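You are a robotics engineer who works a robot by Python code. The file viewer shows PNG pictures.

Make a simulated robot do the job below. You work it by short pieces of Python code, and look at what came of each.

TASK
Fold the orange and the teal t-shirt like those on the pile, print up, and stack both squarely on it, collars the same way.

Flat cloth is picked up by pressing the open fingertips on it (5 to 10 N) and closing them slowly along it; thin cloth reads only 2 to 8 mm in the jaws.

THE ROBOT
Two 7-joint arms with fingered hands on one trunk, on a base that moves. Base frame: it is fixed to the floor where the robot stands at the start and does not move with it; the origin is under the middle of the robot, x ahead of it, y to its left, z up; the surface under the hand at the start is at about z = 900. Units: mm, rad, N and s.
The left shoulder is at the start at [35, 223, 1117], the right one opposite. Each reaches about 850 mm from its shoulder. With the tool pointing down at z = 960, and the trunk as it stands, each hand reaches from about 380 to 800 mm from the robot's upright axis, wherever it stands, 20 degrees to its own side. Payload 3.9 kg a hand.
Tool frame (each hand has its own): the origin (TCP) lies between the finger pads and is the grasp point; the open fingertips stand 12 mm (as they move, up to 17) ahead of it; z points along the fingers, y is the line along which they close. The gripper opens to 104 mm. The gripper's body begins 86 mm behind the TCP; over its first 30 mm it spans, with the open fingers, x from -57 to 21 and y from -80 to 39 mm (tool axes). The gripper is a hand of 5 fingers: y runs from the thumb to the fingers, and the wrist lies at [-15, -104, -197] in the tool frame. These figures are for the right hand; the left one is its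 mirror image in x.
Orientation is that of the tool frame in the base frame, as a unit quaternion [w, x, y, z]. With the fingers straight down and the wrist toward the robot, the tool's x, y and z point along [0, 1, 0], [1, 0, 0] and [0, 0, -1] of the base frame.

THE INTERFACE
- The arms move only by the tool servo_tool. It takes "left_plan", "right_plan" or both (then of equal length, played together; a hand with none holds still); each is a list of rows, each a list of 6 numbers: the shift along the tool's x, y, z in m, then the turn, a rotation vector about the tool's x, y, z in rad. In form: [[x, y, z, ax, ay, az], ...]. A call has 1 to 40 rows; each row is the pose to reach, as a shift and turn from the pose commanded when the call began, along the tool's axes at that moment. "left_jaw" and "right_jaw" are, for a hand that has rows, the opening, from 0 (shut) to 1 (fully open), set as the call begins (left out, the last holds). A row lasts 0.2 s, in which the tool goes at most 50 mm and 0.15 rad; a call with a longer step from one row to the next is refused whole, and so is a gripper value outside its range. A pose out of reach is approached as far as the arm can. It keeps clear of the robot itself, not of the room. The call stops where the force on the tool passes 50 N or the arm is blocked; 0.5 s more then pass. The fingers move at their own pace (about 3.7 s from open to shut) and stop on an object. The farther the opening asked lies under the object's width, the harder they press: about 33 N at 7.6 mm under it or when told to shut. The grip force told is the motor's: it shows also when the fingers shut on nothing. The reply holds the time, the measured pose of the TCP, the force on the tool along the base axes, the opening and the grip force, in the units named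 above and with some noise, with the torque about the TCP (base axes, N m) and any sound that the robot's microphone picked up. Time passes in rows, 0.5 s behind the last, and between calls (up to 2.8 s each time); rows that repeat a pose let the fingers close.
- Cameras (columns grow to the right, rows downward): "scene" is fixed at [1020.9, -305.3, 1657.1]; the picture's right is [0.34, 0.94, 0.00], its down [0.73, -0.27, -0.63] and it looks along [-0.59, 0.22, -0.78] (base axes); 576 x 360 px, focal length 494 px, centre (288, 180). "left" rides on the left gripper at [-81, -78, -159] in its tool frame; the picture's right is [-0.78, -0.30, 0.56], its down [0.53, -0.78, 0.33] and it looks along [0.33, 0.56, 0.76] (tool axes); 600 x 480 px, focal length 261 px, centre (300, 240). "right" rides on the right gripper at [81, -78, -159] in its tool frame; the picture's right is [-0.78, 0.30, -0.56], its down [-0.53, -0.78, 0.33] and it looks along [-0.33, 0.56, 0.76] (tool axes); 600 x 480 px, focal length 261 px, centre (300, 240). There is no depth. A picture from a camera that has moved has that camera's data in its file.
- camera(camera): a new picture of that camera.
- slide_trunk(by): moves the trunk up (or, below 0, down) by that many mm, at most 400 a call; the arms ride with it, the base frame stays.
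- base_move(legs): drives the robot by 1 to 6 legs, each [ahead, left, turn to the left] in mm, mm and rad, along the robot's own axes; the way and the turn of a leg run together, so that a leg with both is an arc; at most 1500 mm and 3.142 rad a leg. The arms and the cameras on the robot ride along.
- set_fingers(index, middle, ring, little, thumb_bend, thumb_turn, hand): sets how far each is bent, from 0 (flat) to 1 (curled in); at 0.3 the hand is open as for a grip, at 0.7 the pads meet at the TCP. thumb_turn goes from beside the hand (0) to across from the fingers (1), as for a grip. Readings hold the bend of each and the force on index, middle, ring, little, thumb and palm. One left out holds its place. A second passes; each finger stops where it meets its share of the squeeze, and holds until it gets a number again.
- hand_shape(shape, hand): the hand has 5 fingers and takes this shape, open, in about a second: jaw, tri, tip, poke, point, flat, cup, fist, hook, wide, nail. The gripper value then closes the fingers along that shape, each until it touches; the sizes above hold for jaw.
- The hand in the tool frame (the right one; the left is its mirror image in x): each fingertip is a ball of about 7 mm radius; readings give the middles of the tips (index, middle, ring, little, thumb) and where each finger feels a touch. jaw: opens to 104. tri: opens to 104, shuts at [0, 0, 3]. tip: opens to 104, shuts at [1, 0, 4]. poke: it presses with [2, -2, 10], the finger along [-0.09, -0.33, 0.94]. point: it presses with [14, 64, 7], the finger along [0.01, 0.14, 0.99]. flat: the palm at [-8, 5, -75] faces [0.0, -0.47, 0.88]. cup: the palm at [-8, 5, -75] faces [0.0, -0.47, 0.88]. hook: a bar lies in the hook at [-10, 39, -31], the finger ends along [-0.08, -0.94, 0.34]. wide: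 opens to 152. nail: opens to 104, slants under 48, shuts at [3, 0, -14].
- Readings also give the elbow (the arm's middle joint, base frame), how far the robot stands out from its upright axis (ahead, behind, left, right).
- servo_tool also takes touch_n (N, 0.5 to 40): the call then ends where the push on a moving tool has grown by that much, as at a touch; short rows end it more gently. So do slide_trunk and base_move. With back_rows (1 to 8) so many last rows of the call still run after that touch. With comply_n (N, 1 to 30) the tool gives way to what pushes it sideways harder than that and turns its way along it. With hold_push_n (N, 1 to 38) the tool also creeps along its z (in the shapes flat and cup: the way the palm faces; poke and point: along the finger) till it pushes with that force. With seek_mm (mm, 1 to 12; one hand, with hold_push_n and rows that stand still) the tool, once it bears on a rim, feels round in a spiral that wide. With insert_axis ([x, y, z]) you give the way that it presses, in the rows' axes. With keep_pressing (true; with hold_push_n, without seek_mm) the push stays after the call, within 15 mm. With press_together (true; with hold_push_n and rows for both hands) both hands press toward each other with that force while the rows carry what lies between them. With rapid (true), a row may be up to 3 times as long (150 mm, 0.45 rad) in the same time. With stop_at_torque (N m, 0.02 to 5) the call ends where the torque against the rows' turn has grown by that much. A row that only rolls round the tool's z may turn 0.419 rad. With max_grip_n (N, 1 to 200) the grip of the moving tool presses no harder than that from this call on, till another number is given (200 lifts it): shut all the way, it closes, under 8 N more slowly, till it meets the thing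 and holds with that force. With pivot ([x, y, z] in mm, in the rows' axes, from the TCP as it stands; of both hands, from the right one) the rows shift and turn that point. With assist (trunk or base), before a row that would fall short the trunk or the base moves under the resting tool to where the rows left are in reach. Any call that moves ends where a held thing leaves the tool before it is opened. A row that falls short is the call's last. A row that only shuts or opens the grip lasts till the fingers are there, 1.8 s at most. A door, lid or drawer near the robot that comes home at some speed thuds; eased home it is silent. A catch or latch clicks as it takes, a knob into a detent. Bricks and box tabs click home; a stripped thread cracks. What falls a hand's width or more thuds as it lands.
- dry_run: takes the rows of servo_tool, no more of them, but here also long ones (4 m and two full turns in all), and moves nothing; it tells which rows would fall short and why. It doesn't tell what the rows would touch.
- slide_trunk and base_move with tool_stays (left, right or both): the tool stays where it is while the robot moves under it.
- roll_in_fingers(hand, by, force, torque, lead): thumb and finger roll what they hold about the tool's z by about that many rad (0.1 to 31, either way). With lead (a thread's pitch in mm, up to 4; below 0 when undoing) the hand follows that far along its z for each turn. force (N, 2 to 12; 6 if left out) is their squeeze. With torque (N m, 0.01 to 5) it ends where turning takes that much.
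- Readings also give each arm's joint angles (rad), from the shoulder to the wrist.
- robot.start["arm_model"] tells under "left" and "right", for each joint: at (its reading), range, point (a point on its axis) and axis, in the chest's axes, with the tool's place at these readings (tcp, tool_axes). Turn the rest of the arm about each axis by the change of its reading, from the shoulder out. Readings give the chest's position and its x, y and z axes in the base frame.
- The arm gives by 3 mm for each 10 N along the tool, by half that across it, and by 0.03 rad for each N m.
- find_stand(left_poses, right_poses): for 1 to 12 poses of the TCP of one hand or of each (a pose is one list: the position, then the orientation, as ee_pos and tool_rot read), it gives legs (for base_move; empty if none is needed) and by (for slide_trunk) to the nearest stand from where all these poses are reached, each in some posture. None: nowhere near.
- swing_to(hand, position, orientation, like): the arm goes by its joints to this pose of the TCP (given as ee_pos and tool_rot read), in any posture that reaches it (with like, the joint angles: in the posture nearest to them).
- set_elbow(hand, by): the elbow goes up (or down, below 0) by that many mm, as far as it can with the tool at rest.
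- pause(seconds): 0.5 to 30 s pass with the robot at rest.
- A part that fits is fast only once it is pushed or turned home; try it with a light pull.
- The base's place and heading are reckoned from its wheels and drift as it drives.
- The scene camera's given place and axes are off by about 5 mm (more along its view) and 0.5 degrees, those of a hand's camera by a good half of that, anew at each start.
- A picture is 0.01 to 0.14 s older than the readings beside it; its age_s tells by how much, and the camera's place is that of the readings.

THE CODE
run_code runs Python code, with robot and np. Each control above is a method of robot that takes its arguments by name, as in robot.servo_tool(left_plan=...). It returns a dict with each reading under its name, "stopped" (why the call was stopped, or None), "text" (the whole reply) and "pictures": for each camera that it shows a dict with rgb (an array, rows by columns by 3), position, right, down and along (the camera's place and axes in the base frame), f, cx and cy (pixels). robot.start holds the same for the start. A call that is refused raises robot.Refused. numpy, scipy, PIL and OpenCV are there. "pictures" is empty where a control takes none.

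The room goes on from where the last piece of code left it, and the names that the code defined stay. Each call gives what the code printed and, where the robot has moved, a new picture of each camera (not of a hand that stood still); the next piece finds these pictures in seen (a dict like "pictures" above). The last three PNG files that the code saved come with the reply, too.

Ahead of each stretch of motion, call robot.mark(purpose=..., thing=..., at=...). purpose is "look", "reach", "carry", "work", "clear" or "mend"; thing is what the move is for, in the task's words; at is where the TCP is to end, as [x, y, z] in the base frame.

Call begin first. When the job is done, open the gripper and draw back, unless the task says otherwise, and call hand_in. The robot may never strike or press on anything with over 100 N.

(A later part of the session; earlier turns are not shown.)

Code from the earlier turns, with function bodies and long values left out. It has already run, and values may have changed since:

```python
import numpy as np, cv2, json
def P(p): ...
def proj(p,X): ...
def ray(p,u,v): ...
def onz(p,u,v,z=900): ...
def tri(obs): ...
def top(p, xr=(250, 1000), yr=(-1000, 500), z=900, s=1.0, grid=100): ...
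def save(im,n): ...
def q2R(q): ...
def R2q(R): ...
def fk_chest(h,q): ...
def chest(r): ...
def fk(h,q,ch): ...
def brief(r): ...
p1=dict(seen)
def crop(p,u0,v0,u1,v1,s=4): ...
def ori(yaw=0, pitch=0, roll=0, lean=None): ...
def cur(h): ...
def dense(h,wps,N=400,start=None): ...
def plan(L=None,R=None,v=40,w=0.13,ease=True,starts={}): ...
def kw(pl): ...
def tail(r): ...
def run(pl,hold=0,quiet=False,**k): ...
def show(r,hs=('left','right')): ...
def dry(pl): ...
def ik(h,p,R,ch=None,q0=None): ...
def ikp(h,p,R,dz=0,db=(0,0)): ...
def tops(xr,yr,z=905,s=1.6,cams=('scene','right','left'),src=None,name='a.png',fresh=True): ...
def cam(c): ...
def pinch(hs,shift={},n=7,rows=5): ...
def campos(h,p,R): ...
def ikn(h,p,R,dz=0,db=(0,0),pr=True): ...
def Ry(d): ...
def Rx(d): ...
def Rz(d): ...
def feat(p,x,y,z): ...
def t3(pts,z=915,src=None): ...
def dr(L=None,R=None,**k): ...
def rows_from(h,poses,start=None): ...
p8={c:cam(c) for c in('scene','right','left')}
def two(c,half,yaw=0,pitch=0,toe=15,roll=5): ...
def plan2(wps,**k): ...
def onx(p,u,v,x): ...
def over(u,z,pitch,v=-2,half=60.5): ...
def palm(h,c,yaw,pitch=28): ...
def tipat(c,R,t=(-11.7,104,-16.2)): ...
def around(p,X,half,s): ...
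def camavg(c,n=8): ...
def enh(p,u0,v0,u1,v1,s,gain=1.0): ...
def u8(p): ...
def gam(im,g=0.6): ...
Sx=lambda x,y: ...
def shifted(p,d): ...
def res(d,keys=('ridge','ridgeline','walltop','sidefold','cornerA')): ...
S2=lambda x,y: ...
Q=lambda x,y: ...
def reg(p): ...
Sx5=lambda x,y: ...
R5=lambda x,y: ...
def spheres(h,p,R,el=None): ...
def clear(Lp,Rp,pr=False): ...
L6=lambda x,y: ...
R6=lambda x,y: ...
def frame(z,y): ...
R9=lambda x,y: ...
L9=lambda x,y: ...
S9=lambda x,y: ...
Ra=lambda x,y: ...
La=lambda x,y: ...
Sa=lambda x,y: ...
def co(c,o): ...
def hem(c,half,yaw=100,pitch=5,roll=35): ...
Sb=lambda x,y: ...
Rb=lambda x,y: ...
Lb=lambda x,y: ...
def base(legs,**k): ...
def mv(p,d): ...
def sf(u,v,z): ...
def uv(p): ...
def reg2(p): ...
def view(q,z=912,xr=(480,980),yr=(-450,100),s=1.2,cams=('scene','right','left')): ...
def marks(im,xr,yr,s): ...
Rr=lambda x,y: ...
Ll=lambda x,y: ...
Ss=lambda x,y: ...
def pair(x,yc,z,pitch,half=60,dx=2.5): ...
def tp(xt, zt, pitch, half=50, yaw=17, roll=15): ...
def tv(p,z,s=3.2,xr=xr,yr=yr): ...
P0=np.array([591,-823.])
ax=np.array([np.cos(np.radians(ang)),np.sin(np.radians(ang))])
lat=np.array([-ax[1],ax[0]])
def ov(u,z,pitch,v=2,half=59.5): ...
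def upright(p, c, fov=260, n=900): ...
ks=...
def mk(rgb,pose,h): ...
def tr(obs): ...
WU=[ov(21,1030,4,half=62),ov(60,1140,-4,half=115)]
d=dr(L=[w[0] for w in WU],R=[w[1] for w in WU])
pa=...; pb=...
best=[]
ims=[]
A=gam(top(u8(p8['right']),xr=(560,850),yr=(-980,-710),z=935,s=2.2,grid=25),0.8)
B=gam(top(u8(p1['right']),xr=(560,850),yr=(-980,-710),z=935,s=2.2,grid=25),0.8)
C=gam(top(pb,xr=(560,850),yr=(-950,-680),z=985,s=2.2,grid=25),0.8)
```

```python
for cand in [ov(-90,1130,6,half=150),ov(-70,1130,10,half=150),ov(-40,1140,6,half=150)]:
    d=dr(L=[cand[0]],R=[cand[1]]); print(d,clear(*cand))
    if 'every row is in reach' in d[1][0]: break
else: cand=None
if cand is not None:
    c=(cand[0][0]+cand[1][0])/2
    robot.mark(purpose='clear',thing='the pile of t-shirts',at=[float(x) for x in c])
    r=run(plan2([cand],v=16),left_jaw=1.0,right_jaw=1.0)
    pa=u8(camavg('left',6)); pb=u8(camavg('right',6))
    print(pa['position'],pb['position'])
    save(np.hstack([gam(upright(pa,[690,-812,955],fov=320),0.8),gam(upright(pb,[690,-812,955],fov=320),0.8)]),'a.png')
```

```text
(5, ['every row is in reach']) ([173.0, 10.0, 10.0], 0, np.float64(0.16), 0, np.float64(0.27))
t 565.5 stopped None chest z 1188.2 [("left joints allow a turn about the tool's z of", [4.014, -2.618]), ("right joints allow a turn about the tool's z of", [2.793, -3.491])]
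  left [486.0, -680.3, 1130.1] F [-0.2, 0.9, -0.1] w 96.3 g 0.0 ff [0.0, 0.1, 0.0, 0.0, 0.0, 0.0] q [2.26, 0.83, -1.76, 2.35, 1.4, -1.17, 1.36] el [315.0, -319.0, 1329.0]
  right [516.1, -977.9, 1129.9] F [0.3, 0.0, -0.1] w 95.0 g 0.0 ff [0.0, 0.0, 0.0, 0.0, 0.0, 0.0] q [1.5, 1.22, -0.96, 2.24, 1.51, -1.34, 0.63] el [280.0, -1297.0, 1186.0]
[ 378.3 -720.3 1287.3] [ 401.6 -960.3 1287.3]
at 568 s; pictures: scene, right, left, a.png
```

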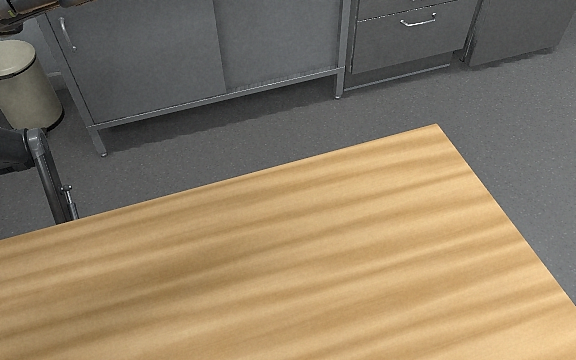

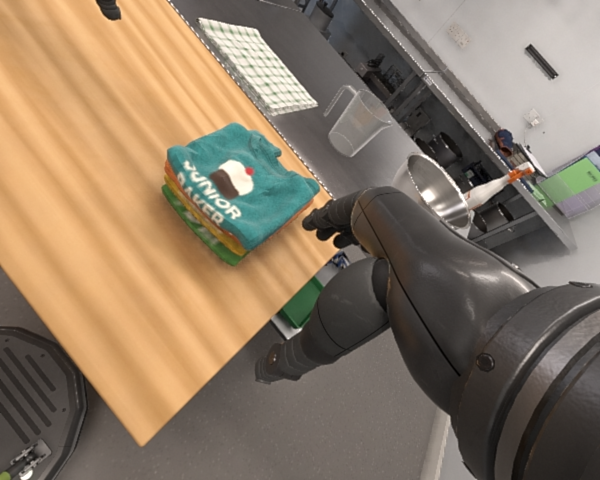

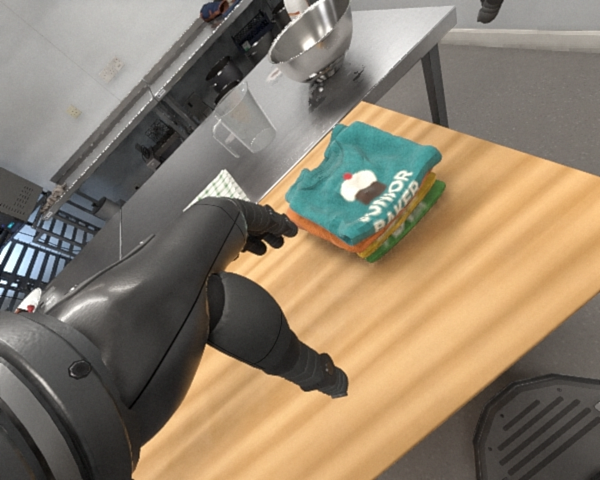

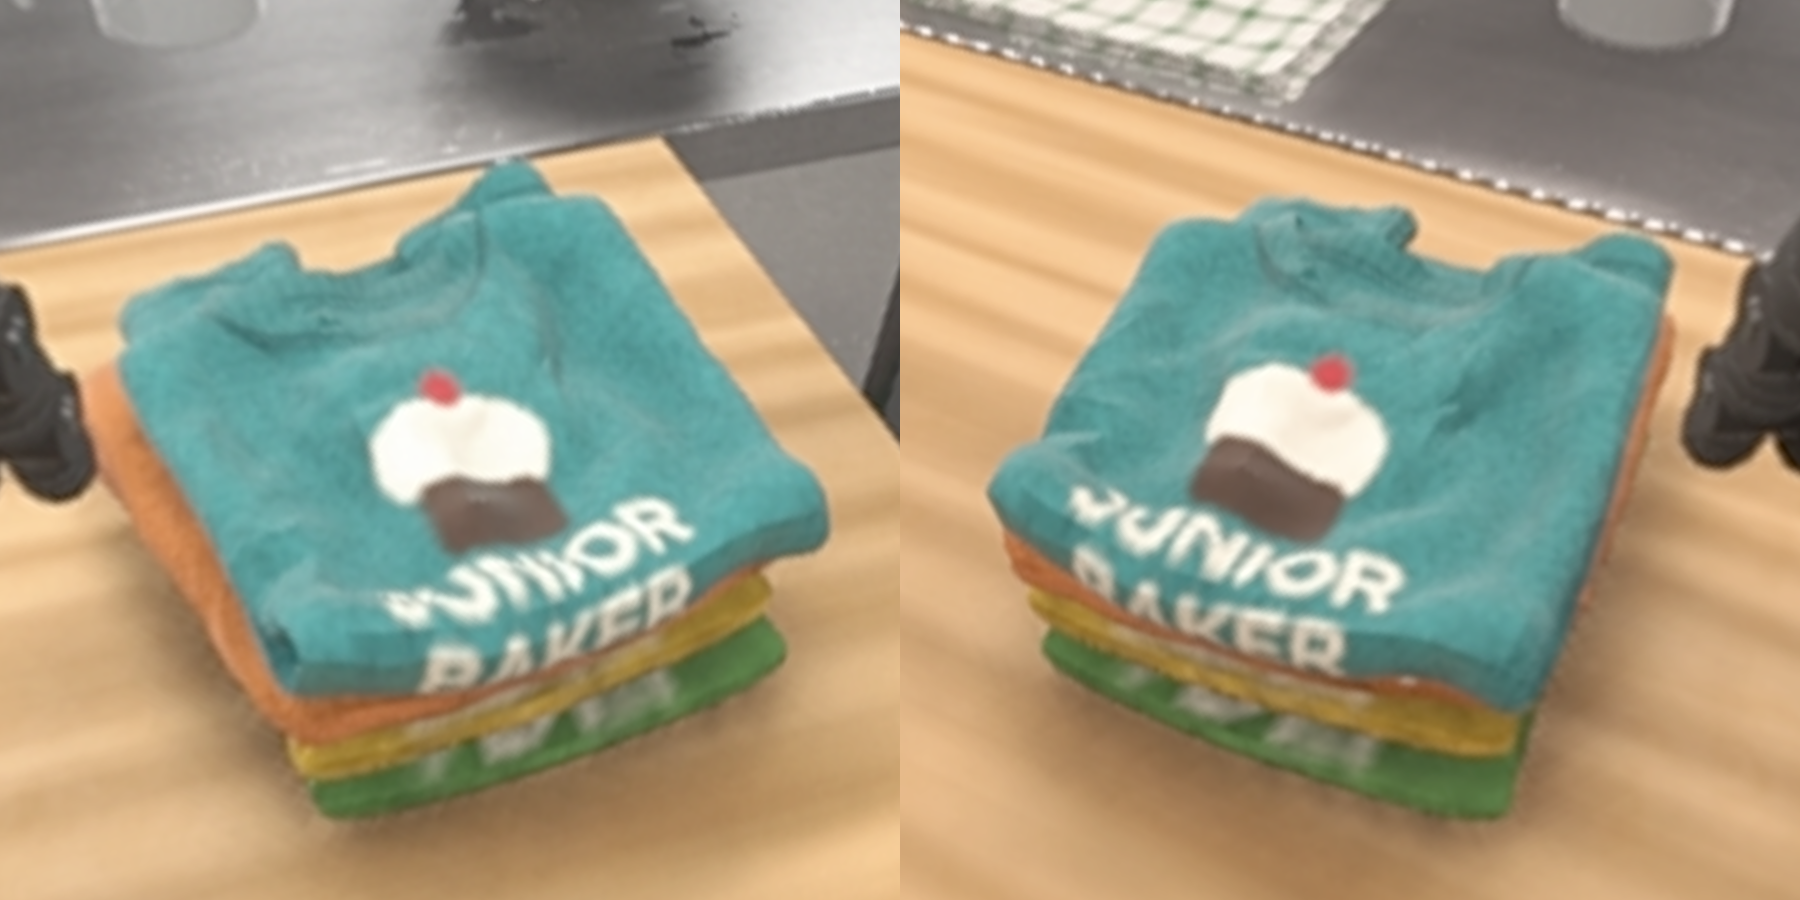

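```python
A=gam(top(u8(p1['right']),xr=(360,960),yr=(-1080,-660),z=903,s=1.4,grid=50),0.8)
B=gam(top(pb,xr=(360,960),yr=(-1080,-660),z=903,s=1.4,grid=50),0.8)
C=gam(top(pa,xr=(360,960),yr=(-1080,-660),z=903,s=1.4,grid=50),0.8)
save(np.hstack([A,B,C]),'a.png')
```

```text
at 568 s; pictures: a.png
```

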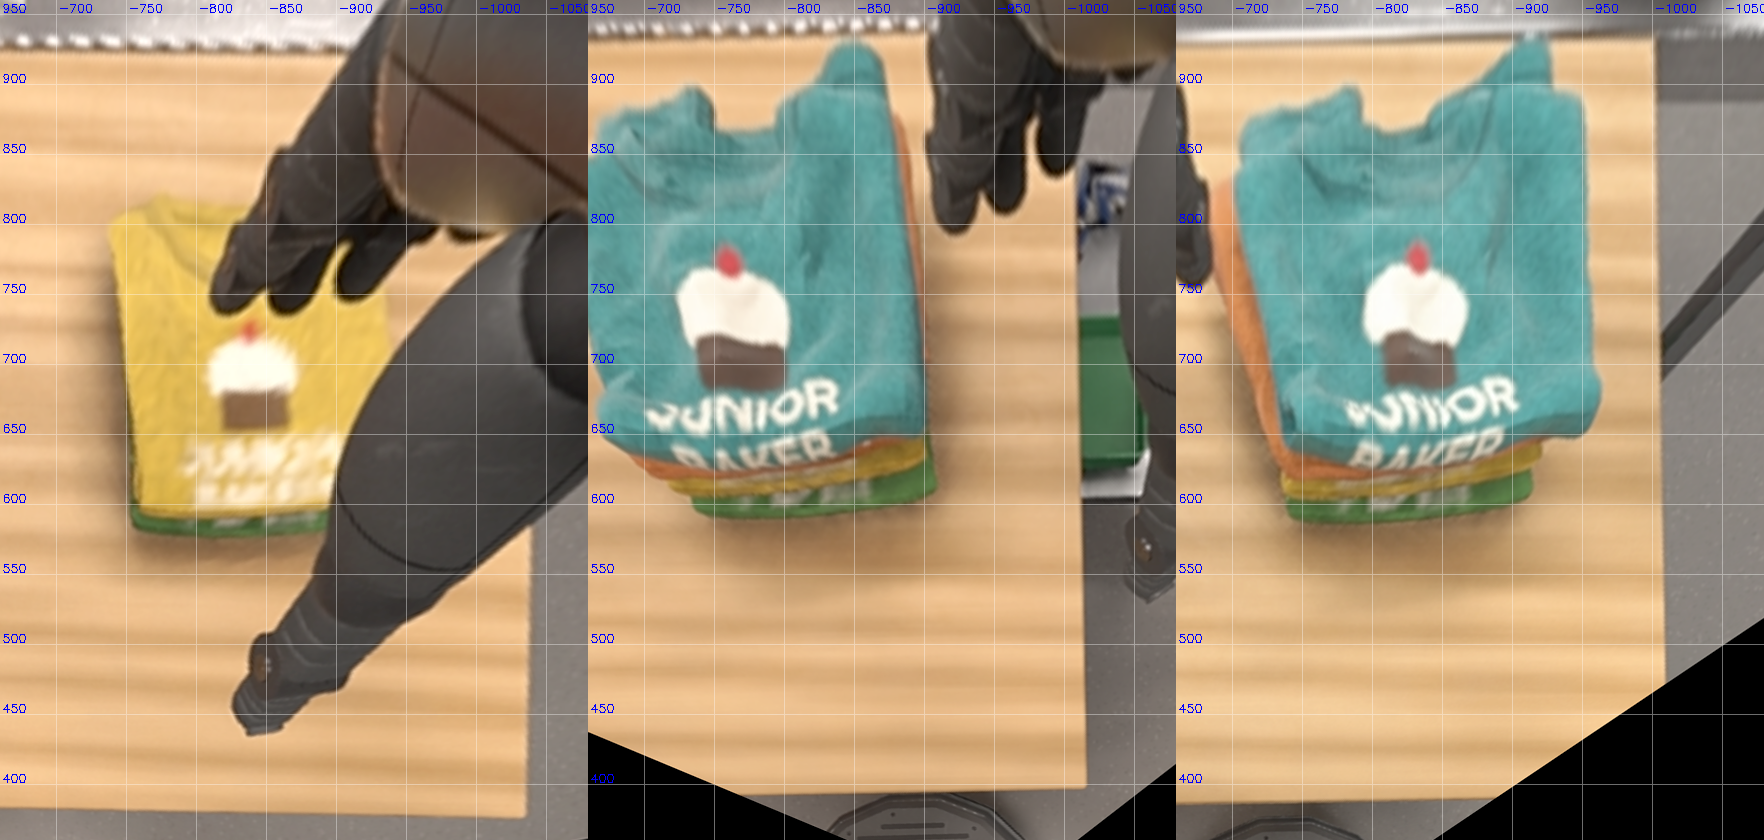

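Request:
hand_in()

```text
Handed in.
```

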